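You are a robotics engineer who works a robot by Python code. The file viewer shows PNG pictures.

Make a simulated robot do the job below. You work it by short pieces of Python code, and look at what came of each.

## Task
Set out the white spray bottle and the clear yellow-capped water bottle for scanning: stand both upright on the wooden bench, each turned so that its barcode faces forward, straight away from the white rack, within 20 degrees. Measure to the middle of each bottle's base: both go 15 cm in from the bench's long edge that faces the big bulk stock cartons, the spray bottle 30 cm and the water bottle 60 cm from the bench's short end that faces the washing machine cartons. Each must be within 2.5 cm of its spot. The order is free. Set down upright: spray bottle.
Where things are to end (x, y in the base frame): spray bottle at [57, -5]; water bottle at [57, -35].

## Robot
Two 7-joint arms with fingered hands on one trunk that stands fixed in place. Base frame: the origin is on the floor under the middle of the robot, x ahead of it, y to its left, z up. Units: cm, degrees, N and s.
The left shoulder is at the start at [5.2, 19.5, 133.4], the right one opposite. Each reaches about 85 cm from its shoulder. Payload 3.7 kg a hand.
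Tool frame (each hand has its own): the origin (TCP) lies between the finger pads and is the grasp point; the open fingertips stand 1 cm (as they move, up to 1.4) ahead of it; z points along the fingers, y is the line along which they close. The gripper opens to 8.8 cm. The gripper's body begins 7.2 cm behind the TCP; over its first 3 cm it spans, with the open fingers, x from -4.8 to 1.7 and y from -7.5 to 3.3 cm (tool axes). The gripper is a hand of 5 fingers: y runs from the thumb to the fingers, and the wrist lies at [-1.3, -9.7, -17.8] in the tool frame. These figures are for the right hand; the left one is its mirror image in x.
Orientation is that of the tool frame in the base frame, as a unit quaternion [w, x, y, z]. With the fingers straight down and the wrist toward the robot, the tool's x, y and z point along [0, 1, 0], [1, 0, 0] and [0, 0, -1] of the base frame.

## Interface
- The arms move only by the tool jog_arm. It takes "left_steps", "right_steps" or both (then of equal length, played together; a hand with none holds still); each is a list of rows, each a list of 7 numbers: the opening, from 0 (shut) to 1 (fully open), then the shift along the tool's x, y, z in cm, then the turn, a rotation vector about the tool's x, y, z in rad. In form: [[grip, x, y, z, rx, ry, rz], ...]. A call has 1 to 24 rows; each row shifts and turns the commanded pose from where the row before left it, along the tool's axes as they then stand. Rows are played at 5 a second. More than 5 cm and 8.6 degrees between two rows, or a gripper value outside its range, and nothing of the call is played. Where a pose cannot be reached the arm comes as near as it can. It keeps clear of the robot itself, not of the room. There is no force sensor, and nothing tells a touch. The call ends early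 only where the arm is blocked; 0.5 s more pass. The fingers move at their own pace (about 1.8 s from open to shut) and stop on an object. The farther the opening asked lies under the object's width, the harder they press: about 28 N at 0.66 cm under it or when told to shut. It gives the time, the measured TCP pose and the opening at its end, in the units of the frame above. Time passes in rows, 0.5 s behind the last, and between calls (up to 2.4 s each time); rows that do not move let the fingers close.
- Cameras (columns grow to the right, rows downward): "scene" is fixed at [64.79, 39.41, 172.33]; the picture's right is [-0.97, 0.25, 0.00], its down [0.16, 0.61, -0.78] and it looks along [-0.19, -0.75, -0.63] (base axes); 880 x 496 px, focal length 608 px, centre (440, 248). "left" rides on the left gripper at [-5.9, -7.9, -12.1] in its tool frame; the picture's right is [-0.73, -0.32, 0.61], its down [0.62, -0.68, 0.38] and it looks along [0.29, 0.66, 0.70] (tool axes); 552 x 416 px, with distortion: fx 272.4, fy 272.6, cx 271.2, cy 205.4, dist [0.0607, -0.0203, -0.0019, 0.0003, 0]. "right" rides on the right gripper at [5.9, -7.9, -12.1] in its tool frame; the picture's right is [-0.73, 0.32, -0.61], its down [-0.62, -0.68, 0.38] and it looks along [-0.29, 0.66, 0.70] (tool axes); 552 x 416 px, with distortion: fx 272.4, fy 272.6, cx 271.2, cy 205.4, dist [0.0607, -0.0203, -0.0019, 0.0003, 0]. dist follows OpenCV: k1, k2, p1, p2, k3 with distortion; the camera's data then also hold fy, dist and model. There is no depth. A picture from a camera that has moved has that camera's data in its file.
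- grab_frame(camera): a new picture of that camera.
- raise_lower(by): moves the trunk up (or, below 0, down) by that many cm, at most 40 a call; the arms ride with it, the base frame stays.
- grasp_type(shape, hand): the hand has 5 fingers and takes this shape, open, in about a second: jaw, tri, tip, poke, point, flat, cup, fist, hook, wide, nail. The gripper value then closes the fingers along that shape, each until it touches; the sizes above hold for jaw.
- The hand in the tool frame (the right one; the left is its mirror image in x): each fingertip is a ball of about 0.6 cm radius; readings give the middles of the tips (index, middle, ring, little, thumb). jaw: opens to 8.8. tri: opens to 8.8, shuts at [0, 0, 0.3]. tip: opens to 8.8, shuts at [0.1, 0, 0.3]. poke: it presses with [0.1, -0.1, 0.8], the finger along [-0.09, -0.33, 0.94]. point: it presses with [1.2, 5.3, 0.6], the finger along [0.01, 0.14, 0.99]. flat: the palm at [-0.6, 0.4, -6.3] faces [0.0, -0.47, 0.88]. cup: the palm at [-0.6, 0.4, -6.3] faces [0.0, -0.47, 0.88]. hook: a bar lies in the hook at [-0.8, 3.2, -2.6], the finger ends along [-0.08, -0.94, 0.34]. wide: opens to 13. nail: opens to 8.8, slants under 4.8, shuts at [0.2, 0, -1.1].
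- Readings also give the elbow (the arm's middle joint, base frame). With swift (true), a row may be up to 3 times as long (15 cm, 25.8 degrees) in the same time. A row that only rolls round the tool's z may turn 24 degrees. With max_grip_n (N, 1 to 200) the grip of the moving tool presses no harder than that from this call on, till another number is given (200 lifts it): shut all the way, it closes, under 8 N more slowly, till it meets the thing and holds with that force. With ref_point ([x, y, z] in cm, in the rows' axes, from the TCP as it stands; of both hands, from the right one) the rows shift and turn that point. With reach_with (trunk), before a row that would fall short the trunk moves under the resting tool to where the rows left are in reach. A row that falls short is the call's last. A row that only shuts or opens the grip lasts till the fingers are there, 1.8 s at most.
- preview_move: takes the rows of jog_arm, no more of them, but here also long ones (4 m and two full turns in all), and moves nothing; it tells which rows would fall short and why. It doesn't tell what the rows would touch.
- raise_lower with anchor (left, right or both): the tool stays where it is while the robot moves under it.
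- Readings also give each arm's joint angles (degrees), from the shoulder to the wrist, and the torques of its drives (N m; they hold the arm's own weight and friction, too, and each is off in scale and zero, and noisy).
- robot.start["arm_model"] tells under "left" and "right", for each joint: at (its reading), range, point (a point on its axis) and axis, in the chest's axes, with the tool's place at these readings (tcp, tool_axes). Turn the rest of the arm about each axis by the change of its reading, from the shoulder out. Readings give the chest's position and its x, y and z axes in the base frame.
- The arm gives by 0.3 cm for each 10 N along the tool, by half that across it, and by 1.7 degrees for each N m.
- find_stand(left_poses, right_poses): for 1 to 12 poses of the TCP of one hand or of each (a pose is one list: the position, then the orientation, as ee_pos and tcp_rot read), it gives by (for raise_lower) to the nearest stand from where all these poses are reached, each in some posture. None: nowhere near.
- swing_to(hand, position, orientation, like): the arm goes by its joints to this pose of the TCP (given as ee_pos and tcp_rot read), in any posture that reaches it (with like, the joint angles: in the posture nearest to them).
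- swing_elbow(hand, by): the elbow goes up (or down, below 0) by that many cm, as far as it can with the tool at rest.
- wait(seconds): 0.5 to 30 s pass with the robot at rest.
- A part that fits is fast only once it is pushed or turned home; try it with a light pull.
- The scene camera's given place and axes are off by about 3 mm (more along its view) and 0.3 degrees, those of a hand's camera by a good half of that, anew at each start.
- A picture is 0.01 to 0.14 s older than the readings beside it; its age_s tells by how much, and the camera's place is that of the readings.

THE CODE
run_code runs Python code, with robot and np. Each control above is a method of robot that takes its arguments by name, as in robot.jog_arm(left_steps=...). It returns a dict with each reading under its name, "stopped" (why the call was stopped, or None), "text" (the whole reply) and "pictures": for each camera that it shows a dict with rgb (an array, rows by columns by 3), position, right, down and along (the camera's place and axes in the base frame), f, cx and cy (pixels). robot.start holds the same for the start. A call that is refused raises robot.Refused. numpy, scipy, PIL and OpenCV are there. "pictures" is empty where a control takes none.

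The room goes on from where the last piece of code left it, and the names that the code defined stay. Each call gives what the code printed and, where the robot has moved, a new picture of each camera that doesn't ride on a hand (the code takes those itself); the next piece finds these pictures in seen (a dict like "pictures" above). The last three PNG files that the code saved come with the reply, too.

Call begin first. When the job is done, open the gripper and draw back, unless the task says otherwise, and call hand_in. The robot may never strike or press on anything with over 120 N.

Request:
begin()

```text
The code runs in /workdir/runs/start0.
t: 0.0
left_ee_pos: [42.64, -6.79, 120.7]
left_tcp_rot: [0.0, 0.706, 0.708, 0.0]
left_finger_gap: 8.75
left_shape: jaw
left_fingertips: [[-0.48, 4.85, 0.12], [0.95, 5.02, 0.31], [2.35, 5.0, 0.01], [3.55, 4.82, -1.63], [-0.02, -4.97, 0.1]]
left_joint angles: [90.1, 13.6, -80.5, 119.0, 57.3, -106.1, 97.6]
left_joint torques: [15.47, -0.01, 7.8, 0.3, -0.51, -0.04, 0.08]
left_elbow: [38.42, 24.64, 133.8]
right_ee_pos: [35.33, -44.88, 116.99]
right_tcp_rot: [-0.001, 0.706, 0.708, 0.0]
right_finger_gap: 8.73
right_shape: jaw
right_fingertips: [[0.45, 4.95, 0.18], [-0.91, 5.02, 0.29], [-2.33, 4.99, -0.06], [-3.59, 4.78, -1.62], [-0.01, -5.04, 0.16]]
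right_joint angles: [-1.0, 145.0, -45.6, 127.7, 70.0, 7.9, 55.5]
right_joint torques: [4.1, 8.21, 3.74, -3.2, 0.1, 0.47, 0.12]
right_elbow: [7.99, -40.19, 159.28]
trunk travel left (down, up): [-35.0, 6.6]
chest position: [3.13, 0.05, 133.44]
chest axes: [[1.0, 0.0004, -0.0078], [-0.0004, 1.0, 0.0], [0.0078, 0.0, 1.0]]
at 0 s; pictures: scene
```

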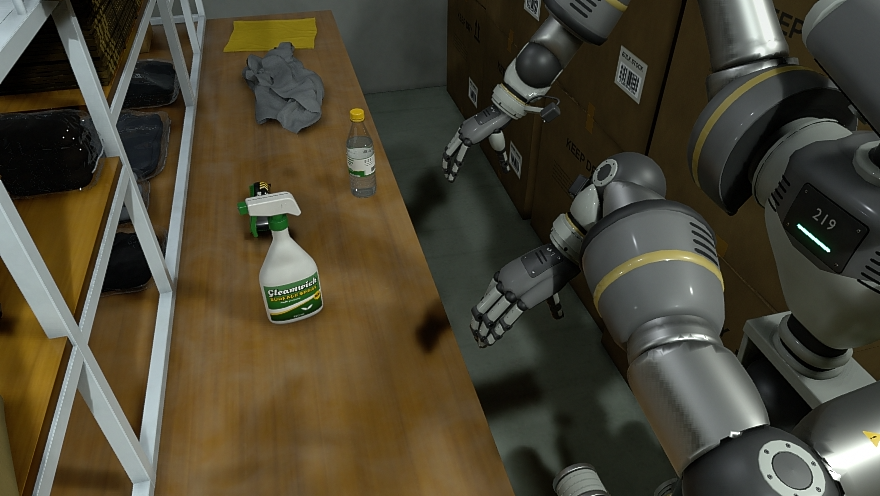

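```python
from PIL import Image
import json
s=robot.start
print(s.keys())
for k,v in s.items():
    if k not in('pictures','text'): print(k,v)
for c in ['scene','left','right']:
    r=robot.grab_frame(camera=c)
    p=r['pictures'][c]
    print({k:v for k,v in p.items() if k!='rgb'})
    im=Image.fromarray(p['rgb'])
    if c=='scene': im=im.resize((1760,992),Image.LANCZOS)
    im.save(c+'.png')
```

```text
dict_keys(['stopped', 'text', 't', 'left_ee_pos', 'left_tcp_rot', 'left_finger_gap', 'left_shape', 'left_fingertips', 'left_joint angles', 'left_joint torques', 'left_elbow', 'right_ee_pos', 'right_tcp_rot', 'right_finger_gap', 'right_shape', 'right_fingertips', 'right_joint angles', 'right_joint torques', 'right_elbow', 'trunk travel left (down, up)', 'chest position', 'chest axes', 'pictures', 'arm_model'])
stopped None
t 0.0
left_ee_pos [42.64, -6.79, 120.7]
left_tcp_rot [0.0, 0.706, 0.708, 0.0]
left_finger_gap 8.75
left_shape jaw
left_fingertips [[-0.48, 4.85, 0.12], [0.95, 5.02, 0.31], [2.35, 5.0, 0.01], [3.55, 4.82, -1.63], [-0.02, -4.97, 0.1]]
left_joint angles [90.1, 13.6, -80.5, 119.0, 57.3, -106.1, 97.6]
left_joint torques [15.47, -0.01, 7.8, 0.3, -0.51, -0.04, 0.08]
left_elbow [38.42, 24.64, 133.8]
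right_ee_pos [35.33, -44.88, 116.99]
right_tcp_rot [-0.001, 0.706, 0.708, 0.0]
right_finger_gap 8.73
right_shape jaw
right_fingertips [[0.45, 4.95, 0.18], [-0.91, 5.02, 0.29], [-2.33, 4.99, -0.06], [-3.59, 4.78, -1.62], [-0.01, -5.04, 0.16]]
right_joint angles [-1.0, 145.0, -45.6, 127.7, 70.0, 7.9, 55.5]
right_joint torques [4.1, 8.21, 3.74, -3.2, 0.1, 0.47, 0.12]
right_elbow [7.99, -40.19, 159.28]
trunk travel left (down, up) [-35.0, 6.6]
chest position [3.13, 0.05, 133.44]
chest axes [[1.0, 0.0004, -0.0078], [-0.0004, 1.0, 0.0], [0.0078, 0.0, 1.0]]
arm_model {'left': {'at': [90.13, 13.62, -80.53, 119.04, 57.26, -106.13, 97.61], 'range': [[-66.0, 170.0], [-23.0, 147.0], [-147.0, 147.0], [2.0, 144.0], [-164.0, 164.0], [-115.0, 115.0], [-172.0, 172.0]], 'point': [[2.0, 12.5, 0.0], [2.0, 19.5, 0.0], [11.7, 21.85, 0.02], [35.04, 24.46, 0.57], [35.28, 14.32, 2.22], [29.66, -5.58, 5.22], [33.0, -5.58, 0.85]], 'axis': [[0.0, -1.0, 0.0], [-0.0023, 0.0, 1.0], [-0.9719, -0.2354, -0.0022], [0.041, -0.1599, -0.9863], [0.2691, 0.9524, -0.1432], [-0.7872, 0.1318, -0.6024], [-0.6078, -0.0005, 0.7941]], 'slides': [False, False, False, False, False, False, False], 'tcp': [39.48, -6.83, -12.49], 'tool_axes': [[-0.0007, 1.0, 0.0001], [1.0, 0.0007, 0.0075], [0.0075, 0.0001, -1.0]]}, 'right': {'at': [-0.98, 145.0, -45.57, 127.72, 69.95, 7.92, 55.49], 'range': [[-66.0, 170.0], [-23.0, 147.0], [-147.0, 147.0], [2.0, 144.0], [-164.0, 164.0], [-115.0, 115.0], [-172.0, 172.0]], 'point': [[2.0, -12.5, 0.0], [2.0, -19.5, 0.0], [2.14, -25.23, 8.18], [4.54, -40.35, 25.99], [11.15, -43.88, 18.96], [22.42, -46.22, 1.53], [25.76, -46.21, -2.84]], 'axis': [[0.0, -1.0, 0.0], [-0.9999, 0.0, 0.0171], [0.014, -0.5736, 0.819], [0.7209, 0.5734, 0.3893], [0.5396, -0.1118, -0.8345], [0.6557, -0.5659, 0.4998], [0.6072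, 0.0018, -0.7946]], 'slides': [False, False, False, False, False, False, False], 'tcp': [32.23, -44.92, -16.19], 'tool_axes': [[-0.0017, 1.0, 0.0009], [1.0, 0.0017, 0.0067], [0.0067, 0.0009, -1.0]]}}
{'position': array([ 64.79,  39.41, 172.33]), 'right': array([-0.9689,  0.2476,  0.    ]), 'down': array([ 0.1554,  0.6083, -0.7784]), 'along': array([-0.1927, -0.7541, -0.6278]), 'f': 608.5, 'cx': 440.0, 'cy': 248.0, 'age_s': 0.042}
{'position': array([ 34.65, -12.72, 132.68]), 'right': array([-0.3232, -0.7258, -0.6072]), 'down': array([-0.6817,  0.6236, -0.3826]), 'along': array([ 0.6563,  0.2904, -0.6963]), 'f': 272.4, 'cx': 271.2, 'cy': 205.4, 'fy': 272.6, 'dist': array([ 0.0607, -0.0203, -0.0019,  0.0003,  0.    ]), 'model': 'radial', 'age_s': 0.018}
{'position': array([ 27.54, -39.  , 129.04]), 'right': array([ 0.3245, -0.7259,  0.6065]), 'down': array([-0.6798, -0.6248, -0.384 ]), 'along': array([ 0.6576, -0.2877, -0.6962]), 'f': 272.4, 'cx': 271.2, 'cy': 205.4, 'fy': 272.6, 'dist': array([ 0.0607, -0.0203, -0.0019,  0.0003,  0.    ]), 'model': 'radial', 'age_s': 0.017}
at 0 s; pictures: scene.png, left.png, right.png
```

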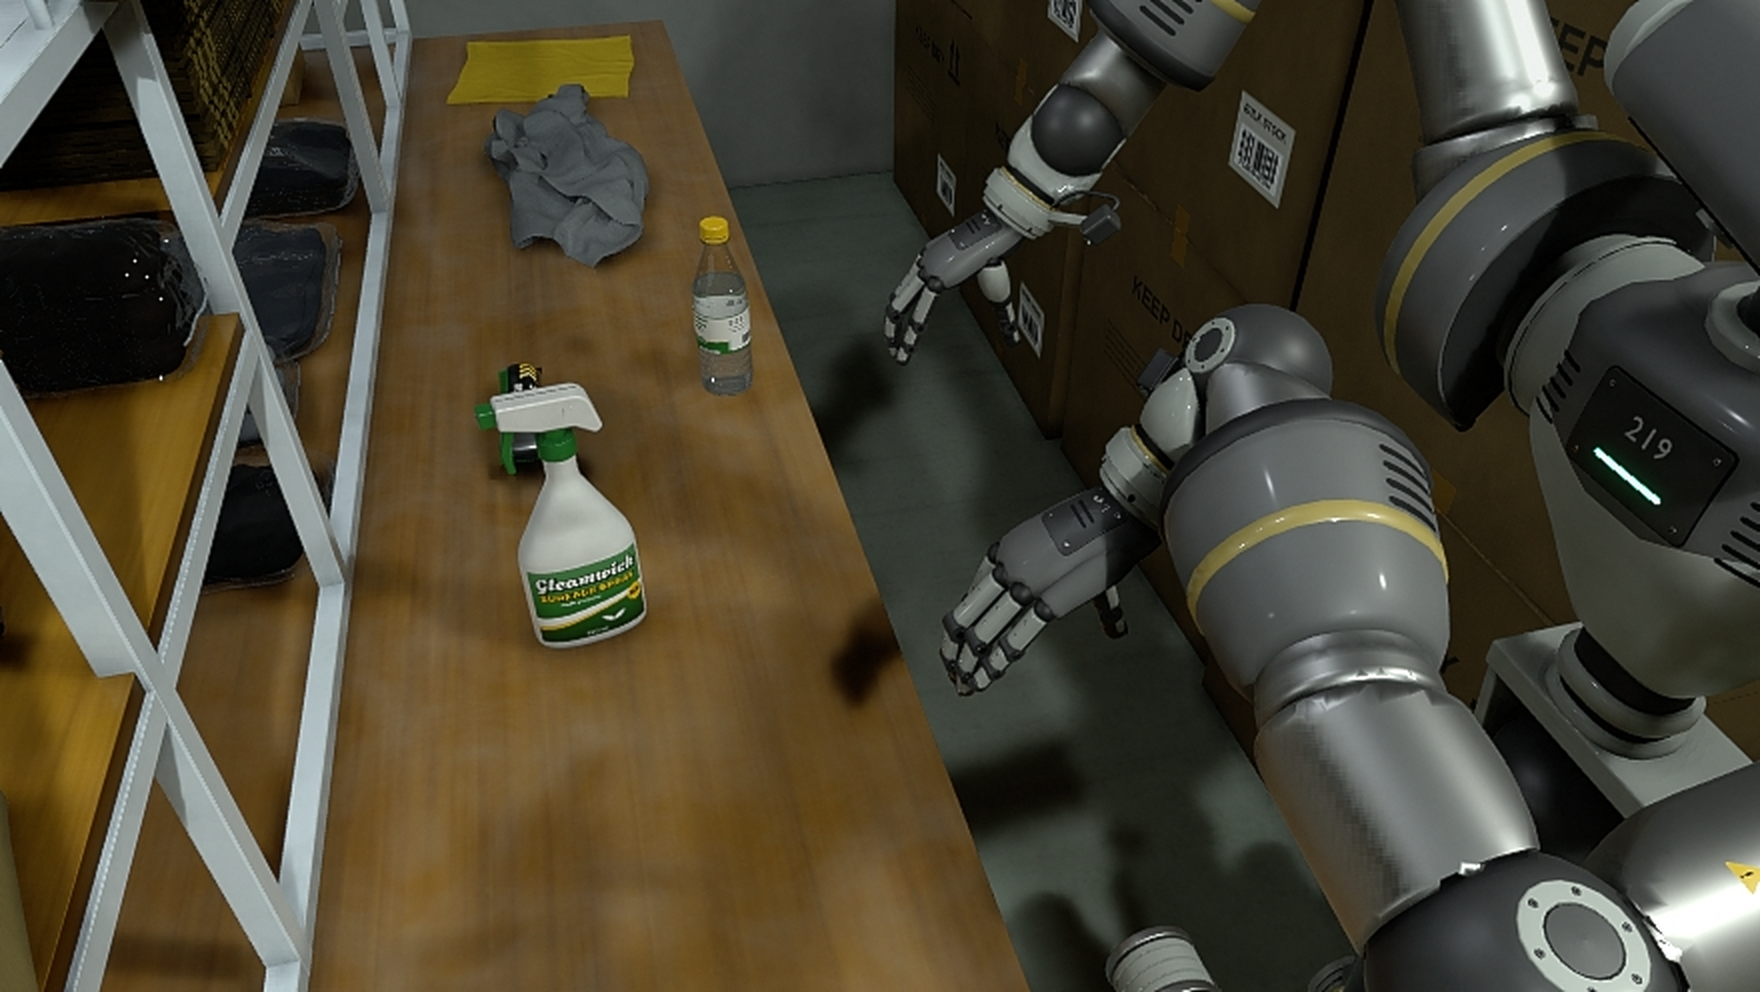

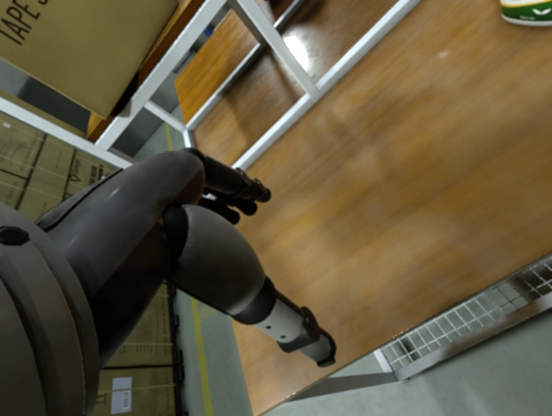

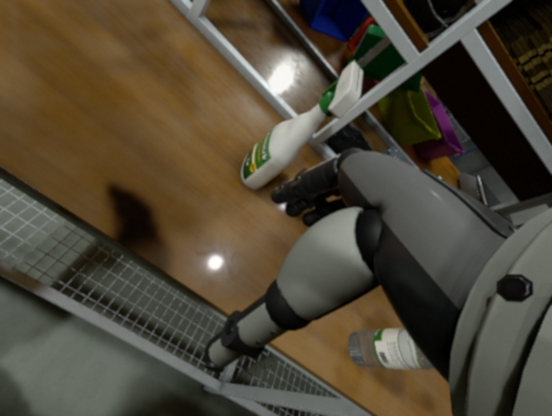

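```python
import cv2
from scipy.spatial.transform import Rotation as Rot
np.set_printoptions(precision=2,suppress=True,linewidth=160)
def Kd(p):
    K=np.array([[p['f'],0,p['cx']],[0,p.get('fy',p['f']),p['cy']],[0,0,1.]])
    return K,np.array(p.get('dist',np.zeros(5)),float)
def Rc(p): return np.array([p['right'],p['down'],p['along']],float).T
def ray(p,u,v):
    K,d=Kd(p)
    x=cv2.undistortPoints(np.array([[[u,v]]],float),K,d)[0,0]
    r=Rc(p)@np.array([x[0],x[1],1.]); return np.array(p['position'],float),r/np.linalg.norm(r)
def hit(p,u,v,val,ax=2):
    o,r=ray(p,u,v); return o+r*(val-o[ax])/r[ax]
def proj(p,P):
    K,d=Kd(p); P=np.atleast_2d(np.array(P,float))
    Q=(P-p['position'])@Rc(p)
    return cv2.projectPoints(Q,np.zeros(3),np.zeros(3),K,d)[0][:,0]
def tri(obs):
    A=np.zeros((3,3));b=np.zeros(3);rs=[]
    for p,u,v in obs:
        o,r=ray(p,u,v);M=np.eye(3)-np.outer(r,r);A+=M;b+=M@o;rs.append((o,M))
    X=np.linalg.solve(A,b);return X,[round(float(np.linalg.norm(M@(X-o))),2) for o,M in rs]
def grab(c): return robot.grab_frame(camera=c)['pictures'][c]
def crop(p,box,s,name,grid=None):
    im=Image.fromarray(p['rgb']).crop(box); im=im.resize((im.width*s,im.height*s),Image.BICUBIC)
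    if grid:
        from PIL import ImageDraw
        d=ImageDraw.Draw(im)
        for x in range((box[0]//grid+1)*grid,box[2],grid):
            X=(x-box[0]+.5)*s; d.line([(X,0),(X,8)],fill=(255,0,0)); d.text((X+2,8),str(x),fill=(255,255,0))
        for y in range((box[1]//grid+1)*grid,box[3],grid):
            Y=(y-box[1]+.5)*s; d.line([(0,Y),(8,Y)],fill=(255,0,0)); d.text((10,Y-5),str(y),fill=(255,255,0))
    im.save(name); return im
S0,L0,R0=grab('scene'),grab('left'),grab('right')
for uv in [(332,11),(513,495),(400,193)]: print(hit(S0,*uv,42,0))
print('nozzle', tri([(S0,293,316),(R0,252,178)]))
print('water base', tri([(S0,363,190),(R0,355,348)]))
crop(S0,(220,90,400,340),5,'a.png',20)
crop(R0,(220,40,400,210),5,'b.png',20)
crop(R0,(330,300,460,400),6,'c.png',20)
```

```text
[  42.   -250.86   81.29]
[42.   -4.85 84.85]
[ 42.   -92.08  83.52]
nozzle (array([ 71.58, -50.16,  85.82]), [0.57, 0.57])
water base (array([ 51.69, -88.35,  87.64]), [0.72, 0.72])
at 0 s; pictures: a.png, b.png, c.png
```

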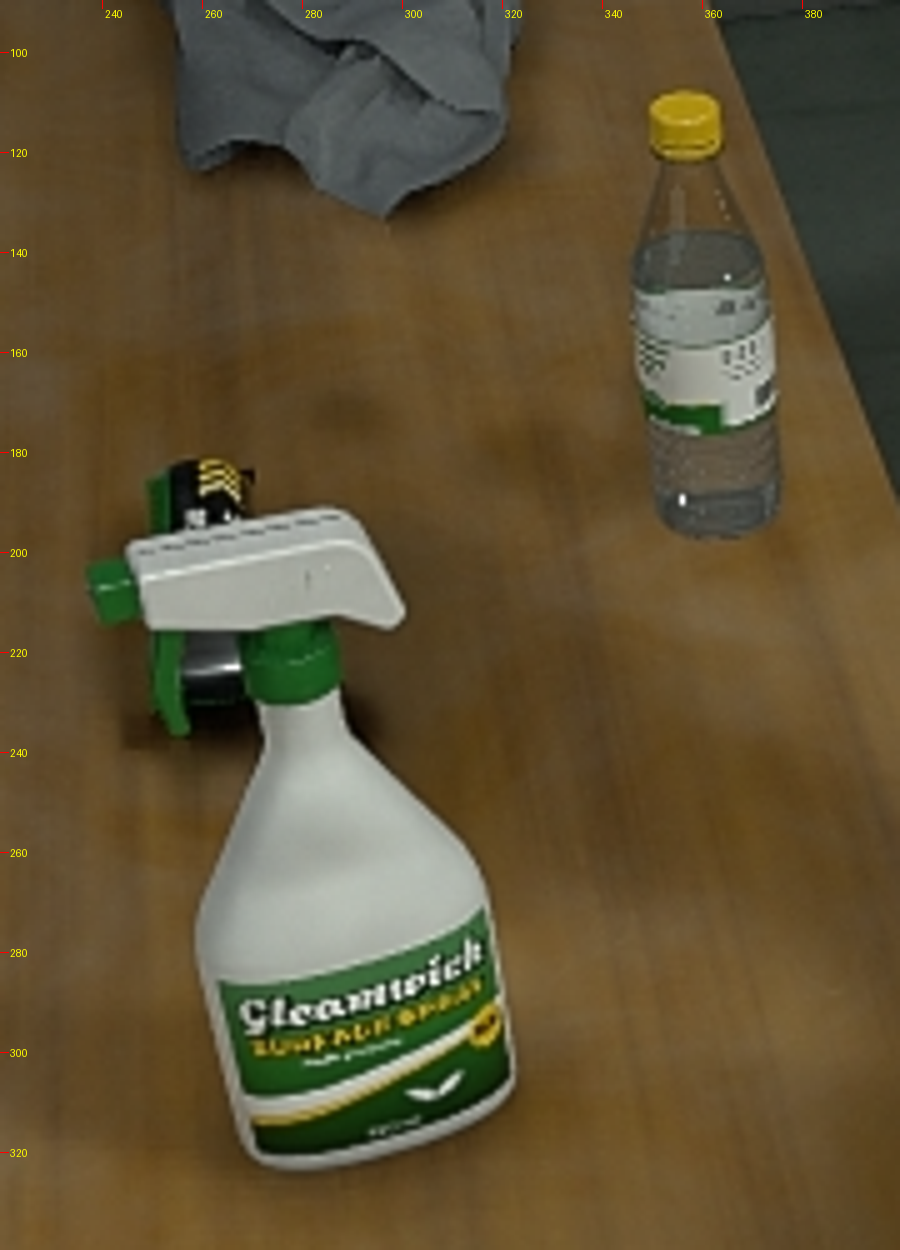

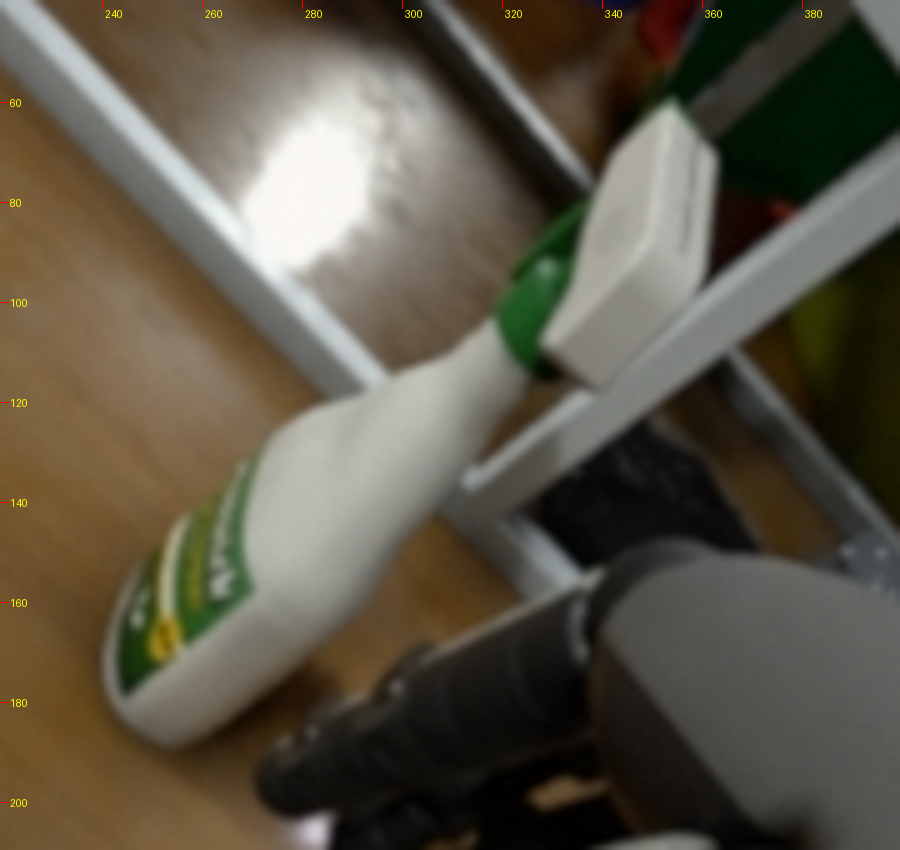

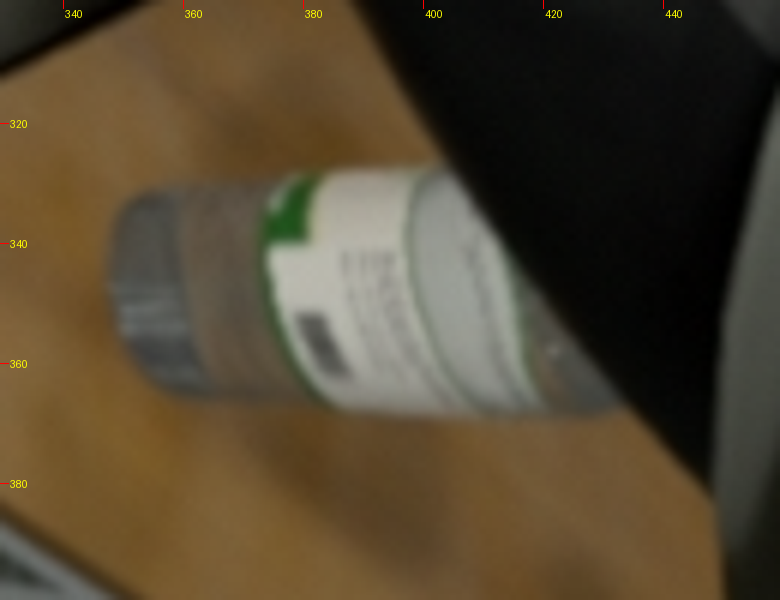

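```python
crop(L0,(200,230,552,416),4,'a.png',20)
crop(L0,(470,0,552,60),10,'b.png',10)
for z in (84,85,86,87):
    print(z,'L edge',hit(L0,551,252,z),hit(L0,380,345,z),'corner',hit(L0,254,415,z),hit(L0,235,335,z),'| R',hit(R0,0,168,z),hit(R0,180,287,z),'| S',hit(S0,513,495,z),hit(S0,400,193,z))
print('NEW',tri([(S0,316.3,295),(R0,252.5,167)]))
print('leaf',tri([(S0,306.5,308),(R0,247,161.5)]))
print('label corner top',tri([(S0,316.5,271),(R0,270,157)]))
print('label corner bot',tri([(S0,321,305.5),(R0,244,179)]))
print('head rear bottom +y',tri([(S0,299,214.5),(R0,328,108)]))
print('head top rear +y',tri([(S0,290,196.5),(R0,350,91)]))
print('head top front +y',tri([(S0,248,203),(R0,354,61)]))
print('barcode water',tri([(S0,373,167.5),(R0,383,357)]))
```

```text
84 L edge [ 42.67 -24.27  84.  ] [42.72  1.1  84.  ] corner [43.1  28.63 84.  ] [57.76 28.79 84.  ] | R [ 43.51 -21.04  84.  ] [ 43.05 -49.35  84.  ] | S [41.78 -5.28 84.  ] [ 42.12 -91.37  84.  ]
85 L edge [ 42.51 -24.03  85.  ] [42.56  0.82 85.  ] corner [42.92 27.78 85.  ] [57.28 27.94 85.  ] | R [ 43.15 -21.44  85.  ] [ 42.71 -49.12  85.  ] | S [42.04 -4.77 85.  ] [ 42.38 -89.89  85.  ]
86 L edge [ 42.34 -23.79  86.  ] [42.39  0.53 86.  ] corner [42.75 26.93 86.  ] [56.81 27.09 86.  ] | R [ 42.8  -21.84  86.  ] [ 42.36 -48.89  86.  ] | S [42.3  -4.27 86.  ] [ 42.64 -88.41  86.  ]
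87 L edge [ 42.18 -23.55  87.  ] [42.23  0.25 87.  ] corner [42.58 26.08 87.  ] [56.33 26.23 87.  ] | R [ 42.44 -22.23  87.  ] [ 42.02 -48.66  87.  ] | S [42.56 -3.76 87.  ] [ 42.89 -86.93  87.  ]
NEW (array([ 66.44, -47.2 ,  93.14]), [0.44, 0.44])
leaf (array([ 68.58, -46.08,  91.29]), [0.48, 0.48])
label corner top (array([ 65.7 , -47.76,  98.5 ]), [0.44, 0.44])
label corner bot (array([ 65.89, -47.82,  89.66]), [0.48, 0.48])
head rear bottom +y (array([ 67.13, -48.05, 111.43]), [0.3, 0.3])
head top rear +y (array([ 68.09, -48.47, 114.97]), [0.33, 0.33])
head top front +y (array([ 74.74, -46.86, 115.83]), [0.35, 0.35])
barcode water (array([ 49.13, -86.64,  95.17]), [0.34, 0.34])
at 0 s; pictures: a.png, b.png
```

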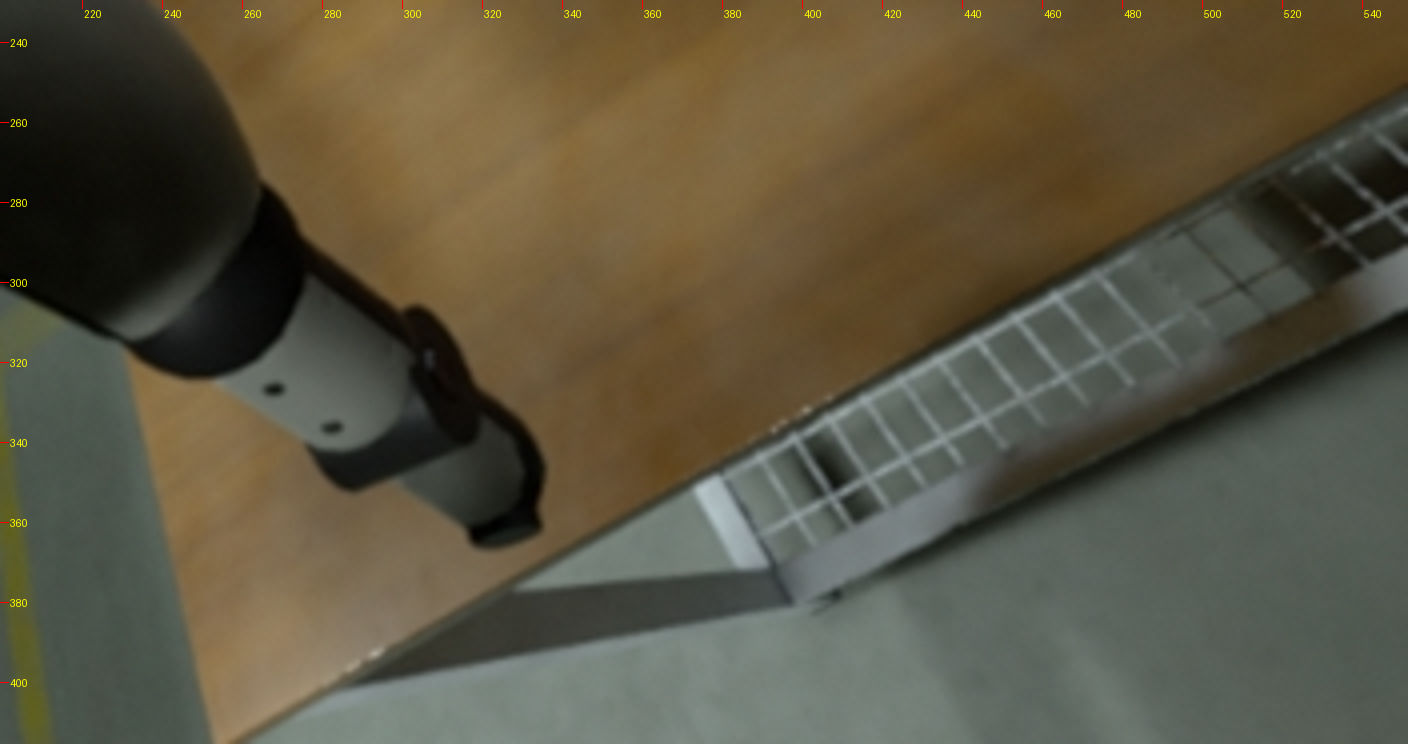

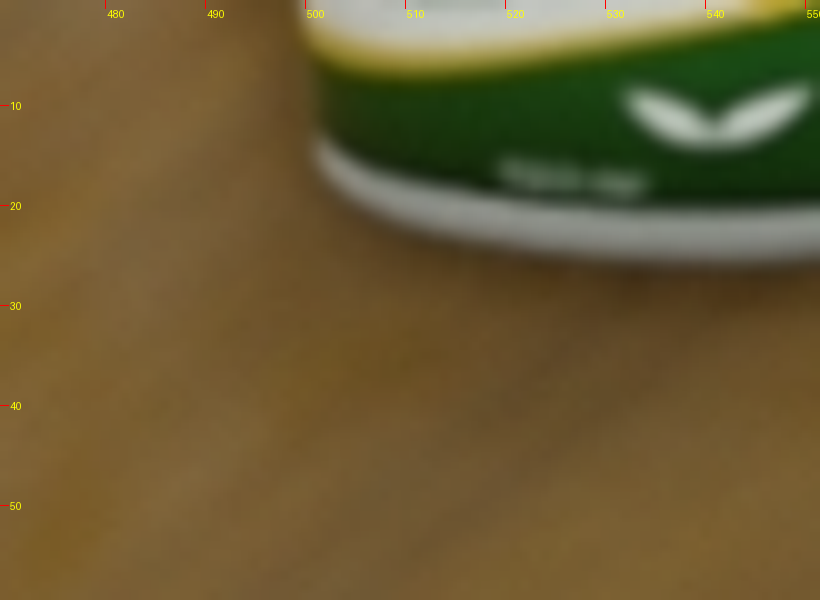

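```python
from scipy.optimize import least_squares
AM=robot.start['arm_model']
def fk(h,q,pts=False):
    m=AM[h];R=np.eye(3);t=np.zeros(3);P=[]
    for i in range(7):
        a=np.array(m['axis'][i]);a=a/np.linalg.norm(a);p=np.array(m['point'][i])
        P.append(R@p+t)
        Ri=Rot.from_rotvec(a*np.radians(q[i]-m['at'][i])).as_matrix()
        t=R@(p-Ri@p)+t;R=R@Ri
    T=np.array(m['tool_axes']).T
    out=(R@np.array(m['tcp'])+t,R@T)
    return out+(np.array(P),) if pts else out
def q2R(q): return Rot.from_quat([q[1],q[2],q[3],q[0]]).as_matrix()
def R2q(R):
    q=Rot.from_matrix(R).as_quat();return [float(q[3]),float(q[0]),float(q[1]),float(q[2])]
def side(h,yaw,pitch=0):
    # tool z at yaw, pitched down by pitch (about the closing axis), index finger on top
    a=np.radians(yaw);p=np.radians(pitch)
    z=np.array([np.cos(a)*np.cos(p),np.sin(a)*np.cos(p),-np.sin(p)])
    y=np.array([np.sin(a),-np.cos(a),0])*(1 if h=='right' else -1)
    return np.array([np.cross(y,z),y,z]).T
def pose(P,R): return [float(x) for x in P]+R2q(R)
ST=robot.start
def chest(): return np.array(ST['chest position']),np.array(ST['chest axes']).T
print(chest())
c,C=chest()
for h in('left','right'):
    p,R=fk(h,ST[h+'_joint angles']);print(C@p+c,ST[h+'_ee_pos'])
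for nm,kw in [('water pick',dict(right_poses=[pose([51.5,-87.5,100],side('right',-27))])),
 ('water pick p20',dict(right_poses=[pose([51.5,-87.5,100],side('right',-27,20))])),
 ('water place',dict(right_poses=[pose([57,-35,100],side('right',0))])),
 ('spray pick',dict(right_poses=[pose([70.5,-48.5,98],side('right',14))])),
 ('spray pick p20',dict(right_poses=[pose([70.5,-48.5,98],side('right',14,20))])),
 ('spray place R',dict(right_poses=[pose([57,-5,98],side('right',-90))])),
 ('spray pick L',dict(left_poses=[pose([70.5,-48.5,98],side('left',14))])),
 ('spray place L',dict(left_poses=[pose([57,-5,98],side('left',-90))])),
 ]:
    try: print(nm,robot.find_stand(**kw)['text'])
    except Exception as e: print(nm,e)
```

```text
(array([  3.13,   0.05, 133.44]), array([[ 1.  , -0.  ,  0.01],
       [ 0.  ,  1.  ,  0.  ],
       [-0.01,  0.  ,  1.  ]]))
[ 42.51  -6.79 120.63] [42.64, -6.79, 120.7]
[ 35.24 -44.89 116.99] [35.33, -44.88, 116.99]
water pick by: -20.0
water pick p20 by: -20.0
water place by: 0.0
spray pick by: -20.0
spray pick p20 by: -10.0
spray place R by: None
spray pick L by: None
spray place L by: -10.0
at 0 s; pictures: scene
```

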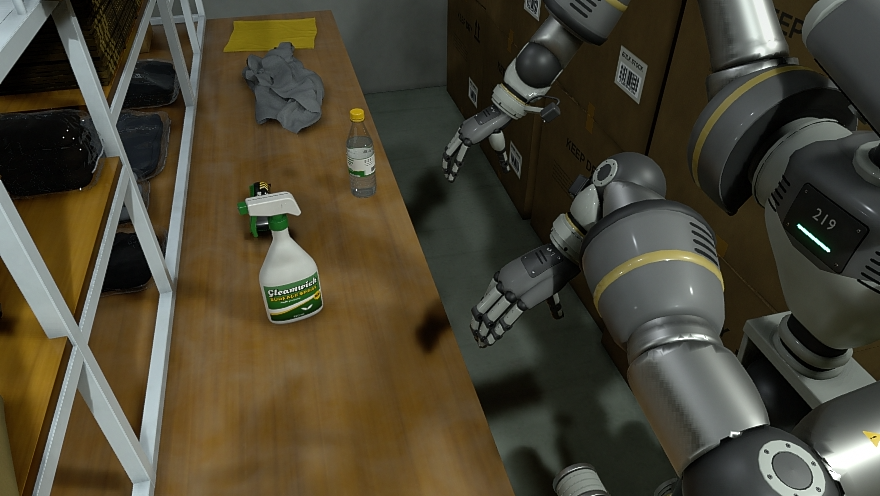

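```python
print('cartons',hit(S0,447,87,0),hit(S0,522,218,0),hit(S0,601,340,0))
print('rack foot',hit(S0,156,490,88),hit(S0,175,290,88),hit(S0,195,105,88), hit(L0,318,97,88),hit(L0,420,3,88))
print('black thing',hit(S0,260,232,88),hit(S0,262,183,95))
def ik(h,P,R,q0,cC=None,w=0.002):
    c,C=cC if cC else chest()
    Pc=C.T@(np.array(P)-c);Rr=C.T@R
    rg=np.array(AM[h]['range']);q0=np.clip(q0,rg[:,0]+.5,rg[:,1]-.5)
    def f(q):
        p,r=fk(h,q)
        return np.r_[p-Pc,20*Rot.from_matrix(r@Rr.T).as_rotvec(),w*(q-q0)]
    s=least_squares(f,q0,bounds=(rg[:,0],rg[:,1]))
    e=np.linalg.norm(s.fun[:6]);pts=fk(h,s.x,True)[2]@C.T+c
    return s.x,e,pts
def enum(h,P,R,cC=None,n=25):
    rg=np.array(AM[h]['range']);rs=np.random.RandomState(0);out=[]
    for i in range(n):
        q,e,pts=ik(h,P,R,rs.uniform(rg[:,0],rg[:,1]),cC,w=1e-4)
        if e<0.1: out.append((pts[3][2],q,pts,np.min(np.minimum(q-rg[:,0],rg[:,1]-q))))
    out.sort(key=lambda x:x[0])
    for z,q,pts,m in out: print('  q',q.round(0),'elbow',pts[3].round(0),'wrist',pts[5].round(0),'margin %.0f'%m)
cC=(np.array([3.13,0,113.4]),np.eye(3))
for nm,h,P,R in [('water pick','right',[51.5,-87.5,100],side('right',-27)),('water place','right',[57,-35,100],side('right',0)),('spray pick','right',[70.5,-48.5,98],side('right',14)),('spray place','left',[57,-5,98],side('left',-90))]:
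    print(nm);enum(h,P,R,cC,14)
```

```text
cartons [ -35.28 -333.24    0.  ] [ -31.96 -180.08    0.  ] [-33.58 -98.51   0.  ]
rack foot [ 93.7  -17.06  88.  ] [ 94.48 -62.05  88.  ] [  95.29 -149.53   88.  ] [ 94.47 -18.06  88.  ] [ 93.19 -44.99  88.  ]
black thing [ 77.26 -77.69  88.  ] [ 75.31 -87.17  95.  ]
water pick
  q [52. 46. 41. 25. 76.  6.  3.] elbow [ 23. -45. 102.] wrist [ 40. -71.  99.] margin 23
  q [52. 46. 44. 25. 71.  5.  5.] elbow [ 24. -45. 102.] wrist [ 40. -71.  99.] margin 23
  q [  53.   45.   48.   25. -119.   -4. -169.] elbow [ 24. -45. 102.] wrist [ 40. -71.  99.] margin 3
  q [57. 44. 58. 25.  4.  2. 55.] elbow [ 25. -44. 102.] wrist [ 40. -71.  99.] margin 23
  q [  47.   57.   -7.   25.  -60.  -17. -168.] elbow [ 21. -47. 103.] wrist [ 40. -71.  99.] margin 4
  q [  50.   61.  -31.   25.  -47.  -21. -159.] elbow [ 20. -48. 104.] wrist [ 40. -71.  99.] margin 13
  q [ 84.  47. 144.  25.  42. -23. -87.] elbow [ 26. -45. 109.] wrist [ 40. -71.  99.] margin 3
  q [  85.   62. -147.   25.    2.  -29. -120.] elbow [ 22. -48. 109.] wrist [ 40. -71.  99.] margin 0
water place
  q [ 11.  -2.  12. 119. -38. -45. 114.] elbow [ 15. -19.  81.] wrist [ 39. -25.  99.] margin 21
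  q [  9.  20.  -2. 119. 140.  60. -43.] elbow [ 13. -31.  83.] wrist [ 39. -25.  99.] margin 24
  q [ 19. -23.  29. 119. -23. -32.  80.] elbow [18. -8. 85.] wrist [ 39. -25.  99.] margin 0
  q [ 19. -23.  29. 119. -23. -32.  80.] elbow [18. -8. 85.] wrist [ 39. -25.  99.] margin 0
  q [ 26.  55. -40. 119. -30. -84. 172.] elbow [ 16. -46.  96.] wrist [ 39. -25.  99.] margin 0
  q [  54.   64.  -75.  119.  -22.  -91. -172.] elbow [ 19. -48. 104.] wrist [ 39. -25.  99.] margin 0
  q [  54.   64.  -75.  119.  -22.  -91. -172.] elbow [ 19. -48. 104.] wrist [ 39. -25.  99.] margin 0
  q [  78.   65. -103.  119.  -16.  -95. -162.] elbow [ 21. -48. 109.] wrist [ 39. -25.  99.] margin 10
spray pick
  q [  34.   13.   27.   76. -164.   23. -110.] elbow [ 25. -28.  88.] wrist [ 51. -43.  97.] margin 0
  q [  35.   12.   28.   76. -162.   23. -113.] elbow [ 26. -28.  88.] wrist [ 51. -43.  97.] margin 2
  q [ 30.  24.  12.  76.   0. -21. 103.] elbow [ 23. -34.  89.] wrist [ 51. -43.  97.] margin 47
  q [ 29.  26.   9.  76.  -4. -21. 111.] elbow [ 22. -35.  89.] wrist [ 51. -43.  97.] margin 49
  q [ 49.  -4.  58.  76.  30. -33.  21.] elbow [ 32. -20.  93.] wrist [ 51. -43.  97.] margin 19
  q [ 53.  -6.  63.  76.  30. -35.  14.] elbow [ 33. -19.  94.] wrist [ 51. -43.  97.] margin 17
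  q [  56.   -7.   69.   76. -150.   37. -171.] elbow [ 33. -18.  96.] wrist [ 51. -43.  97.] margin 1
  q [ 34.  50. -28.  76. -28. -29. 172.] elbow [ 20. -44.  96.] wrist [ 51. -43.  97.] margin 0
  q [  45.   58.  -51.   76.  -30.  -34. -170.] elbow [ 20. -46. 101.] wrist [ 51. -43.  97.] margin 2
  q [  51.   60.  -60.   76.  -30.  -36. -164.] elbow [ 21. -47. 103.] wrist [ 51. -43.  97.] margin 8
  q [ 90.  -4. 122.  76.  17. -53. -39.] elbow [ 39. -20. 112.] wrist [ 51. -43.  97.] margin 19
  q [ 103.   52. -147.   76.  -21.  -51. -122.] elbow [ 27. -45. 116.] wrist [ 51. -43.  97.] margin 0
  q [103.   9. 147.  76.   6. -57. -63.] elbow [ 37. -26. 119.] wrist [ 51. -43.  97.] margin 0
spray place
  q [  21.   -3.   -9.  100. -118.   51. -139.] elbow [20. 17. 83.] wrist [47. 13. 97.] margin 20
  q [  21.  -21.    8.  100. -127.   68. -151.] elbow [19.  8. 85.] wrist [47. 13. 97.] margin 2
  q [  27.   15.  -27.  100. -112.   33. -126.] elbow [22. 27. 86.] wrist [47. 13. 97.] margin 38
  q [  39.   30.  -49.  100. -114.   14. -107.] elbow [26. 34. 91.] wrist [47. 13. 97.] margin 44
  q [  40.   31.  -51.  100. -115.   13. -105.] elbow [26. 34. 92.] wrist [47. 13. 97.] margin 44
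  q [  43.   32.  -54.  100. -118.   11.  -99.] elbow [26. 35. 93.] wrist [47. 13. 97.] margin 44
  q [ 52.  37. -68. 100.   3.  -4. 147.] elbow [28. 37. 97.] wrist [47. 13. 97.] margin 25
  q [  56.   38.  -74.  100.  -35.   -6. -172.] elbow [29. 38. 99.] wrist [47. 13. 97.] margin 0
  q [  92.   33. -123.  100.  -68.  -34. -112.] elbow [ 34.  36. 113.] wrist [47. 13. 97.] margin 24
  q [ 107.   20. -147.  100.  -62.  -52.  -99.] elbow [ 36.  29. 120.] wrist [47. 13. 97.] margin 0
at 0 s; pictures: none, as the robot has not moved
```

```python
def jpath(h,q1):
    c,C=chest();q0=np.array(ST[h+'_joint angles'])
    for s in np.linspace(0,1,7):
        p,R,pts=fk(h,q0+(q1-q0)*s,True);print('   tcp',(C@p+c).round(0),'wrist',(C@pts[5]+c).round(0),'elbow',(C@pts[3]+c).round(0))
qR,e,pts=ik('right',[42,-54,120],side('right',5,15),np.array([20,35,0,110,0,-30,100]));print(qR,e);jpath('right',qR)
qL,e,pts=ik('left',[52,15,120],side('left',-40,15),np.array([20,20,-20,110,-30,-30,-100]));print(qL,e);jpath('left',qL)
cC=(np.array([3.13,0,118.4]),np.eye(3))
for nm,h,P,R in [('mid R','right',[60,-22,98],side('right',-20,15)),('mid L','left',[60,-22,98],side('left',-20,15)),('spray place','left',[57,-5,98],side('left',-90,15))]:
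    print(nm);enum(h,P,R,cC,16)
```

```text
[-15.02  29.19  45.27 127.38  19.38 -53.57  98.6 ] 0.00105292097488137
   tcp [ 35. -45. 117.] wrist [ 26. -46. 135.] elbow [  8. -40. 159.]
   tcp [ 40. -36. 113.] wrist [ 30. -42. 130.] elbow [  9. -47. 151.]
   tcp [ 45. -29. 114.] wrist [ 33. -38. 128.] elbow [  9. -52. 142.]
   tcp [ 49. -27. 119.] wrist [ 34. -36. 128.] elbow [  8. -53. 131.]
   tcp [ 52. -32. 124.] wrist [ 33. -38. 129.] elbow [  6. -51. 121.]
   tcp [ 50. -42. 125.] wrist [ 30. -42. 127.] elbow [  3. -45. 112.]
   tcp [ 42. -54. 120.] wrist [ 24. -46. 123.] elbow [ -0. -38. 106.]
[  97.71   58.64 -120.92  137.17   -8.43  -75.1  -172.  ] 0.0045402122190125
   tcp [ 43.  -7. 121.] wrist [ 33.  -6. 138.] elbow [ 38.  25. 134.]
   tcp [ 47.  -0. 119.] wrist [ 34.  -2. 135.] elbow [ 37.  29. 134.]
   tcp [ 51.   6. 120.] wrist [ 35.   2. 133.] elbow [ 36.  33. 134.]
   tcp [ 54.  10. 122.] wrist [ 36.   6. 130.] elbow [ 34.  37. 135.]
   tcp [ 55.  13. 123.] wrist [ 35.  11. 127.] elbow [ 31.  40. 135.]
   tcp [ 54.  14. 123.] wrist [ 34.  15. 125.] elbow [ 28.  44. 135.]
   tcp [ 52.  15. 120.] wrist [ 32.  19. 123.] elbow [ 25.  47. 134.]
mid R
  q [ 21. -10. -12.  97. -75. -79. 137.] elbow [ 19. -13.  89.] wrist [ 47.  -7. 101.] margin 13
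  q [ 26.   5. -27.  97. -62. -95. 143.] elbow [ 22. -21.  90.] wrist [ 47.  -7. 101.] margin 20
  q [ 19. -18.  -5.  97.  98.  71. -45.] elbow [18. -9. 90.] wrist [ 47.  -7. 101.] margin 5
  q [ 19. -23.   0.  97.  94.  65. -45.] elbow [18. -6. 90.] wrist [ 47.  -7. 101.] margin 0
  q [ 19. -23.   0.  97. -86. -65. 135.] elbow [18. -6. 90.] wrist [ 47.  -7. 101.] margin 0
  q [  43.   24.  -56.   97.  -35. -115.  162.] elbow [ 28. -31.  96.] wrist [ 47.  -7. 101.] margin 0
  q [  93.   23. -125.   97. -145.  115.   37.] elbow [ 37. -30. 118.] wrist [ 47.  -7. 101.] margin 0
  q [  93.   23. -125.   97.   35. -115. -143.] elbow [ 37. -30. 118.] wrist [ 47.  -7. 101.] margin 0
mid L
  q [ 54. -23. -76.  56. -31. -92. 168.] elbow [ 30.   4. 102.] wrist [ 40. -25. 101.] margin 0
  q [ 54. -23. -76.  56. -31. -92. 168.] elbow [ 30.   4. 102.] wrist [ 40. -25. 101.] margin 0
  q [ 54. -23. -76.  56. -31. -92. 168.] elbow [ 30.   4. 102.] wrist [ 40. -25. 101.] margin 0
  q [ 54. -23. -76.  56. 149.  92. -12.] elbow [ 30.   4. 102.] wrist [ 40. -25. 101.] margin 0
  q [ 54. -23. -76.  56. 149.  92. -12.] elbow [ 30.   4. 102.] wrist [ 40. -25. 101.] margin 0
  q [ 54. -23. -76.  56. 149.  92. -12.] elbow [ 30.   4. 102.] wrist [ 40. -25. 101.] margin 0
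  q [ 59. -22. -82.  56. -23. -94. 172.] elbow [ 31.   4. 103.] wrist [ 40. -25. 101.] margin 0
  q [ 59. -22. -82.  56. -23. -94. 172.] elbow [ 31.   4. 103.] wrist [ 40. -25. 101.] margin 0
  q [  75.  -23. -105.   57.    7.  -97. -172.] elbow [ 33.   4. 110.] wrist [ 40. -25. 101.] margin 0
  q [  75.  -23. -105.   57.    7.  -97. -172.] elbow [ 33.   4. 110.] wrist [ 40. -25. 101.] margin 0
  q [  75.  -23. -105.   57.    7.  -97. -172.] elbow [ 33.   4. 110.] wrist [ 40. -25. 101.] margin 0
  q [  75.  -23. -105.   57.    7.  -97. -172.] elbow [ 33.   4. 110.] wrist [ 40. -25. 101.] margin 0
  q [  75.  -23. -105.   57.    7.  -97. -172.] elbow [ 33.   4. 110.] wrist [ 40. -25. 101.] margin 0
  q [  75.  -23. -105.   57.    7.  -97. -172.] elbow [ 33.   4. 110.] wrist [ 40. -25. 101.] margin 0
spray place
  q [  22.    1.  -13.   99. -128.   55. -139.] elbow [20. 19. 89.] wrist [ 47.  12. 101.] margin 24
  q [  20.  -17.    4.   99. -136.   70. -153.] elbow [19. 10. 90.] wrist [ 47.  12. 101.] margin 6
  q [  29.   18.  -32.   99. -123.   39. -123.] elbow [23. 29. 92.] wrist [ 47.  12. 101.] margin 41
  q [ 29.  19. -33.  99.  57. -38.  58.] elbow [23. 29. 92.] wrist [ 47.  13. 101.] margin 42
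  q [ 39.  29. -49.  99.  56. -26.  73.] elbow [26. 34. 96.] wrist [ 47.  13. 101.] margin 45
  q [  42.   31.  -53.   99. -126.   23. -102.] elbow [26. 35. 97.] wrist [ 47.  12. 101.] margin 38
  q [  42.   31.  -53.   99. -126.   23. -102.] elbow [26. 35. 97.] wrist [ 47.  12. 101.] margin 38
  q [  43.   32.  -55.   99. -127.   22. -100.] elbow [26. 35. 98.] wrist [ 47.  12. 101.] margin 37
  q [ 64.  38. -85.  99.   4. -10. 146.] elbow [ 30.  38. 107.] wrist [ 47.  13. 101.] margin 26
  q [  74.   38.  -98.   99.  -30.  -12. -172.] elbow [ 32.  38. 110.] wrist [ 47.  13. 101.] margin 0
  q [ 107.   19. -147.   99.  -57.  -41. -111.] elbow [ 36.  29. 125.] wrist [ 47.  12. 101.] margin 0
at 0 s; pictures: none, as the robot has not moved
```

```python
def best(h,P,R,q0,cC=None):
    c,C=cC if cC else chest()
    Pc=C.T@(np.array(P)-c);Rr=C.T@R
    rg=np.array(AM[h]['range']);mid=rg.mean(1);hf=(rg[:,1]-rg[:,0])/2
    def f(q):
        p,r=fk(h,q)
        m=np.minimum(q-rg[:,0],rg[:,1]-q)
        return np.r_[p-Pc,20*Rot.from_matrix(r@Rr.T).as_rotvec(),0.1*np.exp(-m/25)]
    s=least_squares(f,np.clip(q0,rg[:,0]+1,rg[:,1]-1),bounds=(rg[:,0],rg[:,1]),max_nfev=60)
    q=s.x;return q,np.linalg.norm(s.fun[:6]),fk(h,q,True)[2]@C.T+c,np.min(np.minimum(q-rg[:,0],rg[:,1]-q))
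cC=(np.array([3.13,0,118.4]),np.eye(3))
for x,y in [(62,-10),(68,-10),(68,0),(72,-5),(68,-20),(62,5)]:
  for yaw in (15,0,-15):
    a=best('right',[x,y,98],side('right',yaw,15),np.array([30,0,0,80,-60,-70,130]),cC)
    b=best('left',[x,y,98],side('left',yaw,15),np.array([40,0,-30,70,0,-70,130]),cC)
    print(x,y,yaw,'R',a[0].round(0),'%.1f %.0f'%(a[1],a[3]),a[2][3].round(0),'L',b[0].round(0),'%.1f %.0f'%(b[1],b[3]),b[2][3].round(0))
```

```text
62 -10 15 R [ 23.   8. -34. 106. -44. -74. 135.] 0.0 31 [ 20. -23.  89.] L [  55.  -23.  -65.   48.  -37. -112.  172.] 1.5 0 [ 30.   4. 103.]
62 -10 0 R [ 26.   0. -35.  97. -57. -85. 141.] 0.0 23 [ 22. -18.  90.] L [ 43. -20. -54.  61. -55. -98. 160.] 0.0 3 [27.  6. 98.]
62 -10 -15 R [ 31.  -8. -33.  85. -68. -95. 147.] 0.0 15 [ 24. -13.  91.] L [ 39. -11. -55.  78. -50. -87. 152.] 0.0 12 [27. 11. 94.]
68 -10 15 R [ 31.   7. -33.  92. -42. -69. 139.] 0.0 30 [ 25. -22.  91.] L [  60.  -23.  -63.   39.  -33. -101.  172.] 3.6 0 [ 31.   4. 105.]
68 -10 0 R [ 35.  -1. -34.  82. -53. -81. 146.] 0.0 22 [ 26. -17.  93.] L [ 58. -23. -61.  39. -39. -92. 171.] 0.0 0 [ 31.   4. 104.]
68 -10 -15 R [ 41.  -9. -33.  68. -62. -92. 154.] 0.0 14 [ 28. -13.  95.] L [ 47. -14. -53.  62. -46. -80. 157.] 0.0 9 [30.  9. 98.]
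68 0 15 R [ 38.  -2. -44.  81. -46. -76. 147.] 0.0 21 [ 27. -16.  94.] L [ 51. -20. -41.  46. -58. -97. 166.] 0.0 3 [ 30.   6. 101.]
68 0 0 R [ 43. -10. -44.  67. -54. -88. 155.] 0.0 13 [ 29. -11.  96.] L [ 43. -10. -44.  67. -54. -88. 155.] 0.0 13 [29. 12. 96.]
68 0 -15 R [ 51. -20. -41.  46. -58. -97. 166.] 0.0 3 [ 30.  -6. 101.] L [ 38.  -2. -44.  81. -46. -76. 147.] 0.0 21 [27. 16. 94.]
72 -5 15 R [ 40.   1. -38.  77. -43. -68. 146.] 0.0 24 [ 28. -18.  94.] L [ 62. -23. -52.  30. -41. -92. 172.] 2.9 0 [ 32.   4. 106.]
72 -5 0 R [ 45.  -7. -39.  64. -53. -80. 155.] 0.0 16 [ 30. -14.  97.] L [ 56. -20. -47.  38. -50. -83. 168.] 0.0 3 [ 31.   6. 103.]
72 -5 -15 R [ 54. -17. -36.  41. -58. -90. 166.] 0.0 6 [ 32.  -8. 102.] L [ 48. -10. -47.  60. -45. -73. 155.] 0.0 13 [31. 12. 98.]
68 -20 15 R [ 26.  14. -22.  97. -33. -60. 132.] 0.0 37 [ 22. -26.  90.] L [ 63. -23. -74.  45. -21. -99. 172.] 9.3 0 [ 32.   4. 106.]
68 -20 0 R [ 30.   7. -24.  91. -48. -73. 140.] 0.0 30 [ 24. -22.  91.] L [ 63. -23. -75.  44. -21. -91. 172.] 5.6 0 [ 32.   4. 106.]
68 -20 -15 R [ 35.  -0. -24.  79. -60. -84. 147.] 0.0 23 [ 26. -18.  93.] L [ 63. -23. -76.  42. -22. -82. 172.] 2.0 0 [ 32.   4. 105.]
62 5 15 R [ 34.  -6. -50.  87. -51. -85. 147.] 0.0 17 [ 25. -14.  92.] L [ 34. -13. -37.  77. -69. -99. 151.] 0.0 10 [25. 10. 93.]
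62 5 0 R [ 38. -14. -49.  74. -59. -96. 154.] 0.0 9 [26. -9. 95.] L [ 29.  -4. -40.  91. -59. -89. 144.] 0.0 19 [23. 15. 91.]
62 5 -15 R [  45.  -23.  -46.   54.  -61. -106.  164.] 0.0 0 [28. -4. 99.] L [ 27.   5. -41. 101. -47. -78. 139.] 0.0 28 [22. 20. 90.]
at 0 s; pictures: none, as the robot has not moved
```

```python
def upd(r,show=True):
    global ST
    ST=r
    if show:
        print('t',r['t'],'stopped',r['stopped'],'chest',r['chest position'])
        for h in('left','right'):
            R=q2R(r[h+'_tcp_rot']);z=R[:,2]
            print(' ',h,r[h+'_ee_pos'],'yaw %.1f pitch %.1f roll %.1f'%(np.degrees(np.arctan2(z[1],z[0])),-np.degrees(np.arcsin(z[2])),np.degrees(np.arcsin(R[2,1]))),'gap',r[h+'_finger_gap'],'q',r[h+'_joint angles'],'elb',r[h+'_elbow'])
    return r
qL,e,pts,m=best('left',[52,20,120],side('left',-45,15),np.array([30,10,-30,110,20,-60,100]));print(qL,e,m);jpath('left',qL)
qR,e,pts,m=best('right',[45,-54,120],side('right',5,15),np.array([0,35,20,120,0,-50,100]));print(qR,e,m);jpath('right',qR)
```

```text
[  5.81  37.94  -6.51 135.21  11.82 -55.12 111.29] 0.0004607584225982333 8.794903105557694
   tcp [ 43.  -7. 121.] wrist [ 33.  -6. 138.] elbow [ 38.  25. 134.]
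   tcp [ 43.  -9. 121.] wrist [ 35.  -2. 138.] elbow [ 37.  27. 126.]
   tcp [ 46.  -8. 122.] wrist [ 36.   3. 136.] elbow [ 34.  30. 120.]
   tcp [ 49.  -4. 122.] wrist [ 37.   9. 133.] elbow [ 29.  32. 114.]
   tcp [ 52.   3. 122.] wrist [ 37.  15. 129.] elbow [ 24.  35. 110.]
   tcp [ 53.  11. 121.] wrist [ 36.  20. 126.] elbow [ 17.  37. 108.]
   tcp [ 52.  20. 120.] wrist [ 33.  26. 123.] elbow [ 11.  40. 107.]
[ -9.89  30.93  40.39 123.7   15.85 -54.02  99.89] 0.000200000915282435 20.303043611505288
   tcp [ 35. -45. 117.] wrist [ 26. -46. 135.] elbow [  8. -40. 159.]
   tcp [ 40. -37. 113.] wrist [ 30. -42. 130.] elbow [  9. -47. 152.]
   tcp [ 46. -30. 114.] wrist [ 33. -39. 128.] elbow [  9. -52. 142.]
   tcp [ 50. -29. 119.] wrist [ 34. -37. 128.] elbow [  8. -53. 132.]
   tcp [ 53. -33. 124.] wrist [ 34. -39. 129.] elbow [  7. -51. 122.]
   tcp [ 52. -43. 125.] wrist [ 32. -42. 128.] elbow [  5. -46. 113.]
   tcp [ 45. -54. 120.] wrist [ 27. -46. 123.] elbow [  2. -38. 106.]
at 0 s; pictures: none, as the robot has not moved
```

```python
def fl(a): return [float(x) for x in a]
upd(robot.swing_to(hand='left',position=[52,20,120],orientation=R2q(side('left',-45,15)),like=fl(qL)))
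upd(robot.swing_to(hand='right',position=[45,-54,120],orientation=R2q(side('right',5,15)),like=fl(qR)))
def shots(cs=('left','right'),s=2):
    o=[]
    for c in cs:
        p=grab(c);o.append(p);im=Image.fromarray(p['rgb']);im.resize((im.width*s,im.height*s),Image.BICUBIC).save(c+'.png')
    return o
L1,R1=shots()
```

```text
t 2.8 stopped None chest [3.15, 0.05, 133.43]
  left [52.09, 20.03, 120.13] yaw -45.1 pitch 14.8 roll -0.2 gap 8.77 q [23.6, 66.7, -36.8, 135.3, -2.0, -51.8, 152.0] elb [13.27, 49.35, 120.74]
  right [35.35, -44.88, 116.98] yaw 135.1 pitch 89.9 roll -0.1 gap 8.73 q [-1.0, 145.0, -45.5, 127.7, 70.0, 8.0, 55.5] elb [7.99, -40.19, 159.28]
t 6.3 stopped None chest [3.2, -0.07, 133.51]
  left [52.09, 20.0, 120.11] yaw -45.1 pitch 14.8 roll -0.2 gap 8.77 q [22.5, 66.0, -35.5, 135.2, -1.7, -51.8, 151.0] elb [12.98, 49.04, 120.39]
  right [45.02, -54.06, 120.11] yaw 4.9 pitch 15.0 roll -0.2 gap 8.76 q [-41.5, 57.8, 41.2, 123.9, 2.3, -48.0, 147.7] elb [-3.87, -48.8, 120.08]
at 6 s; pictures: scene, left.png, right.png
```

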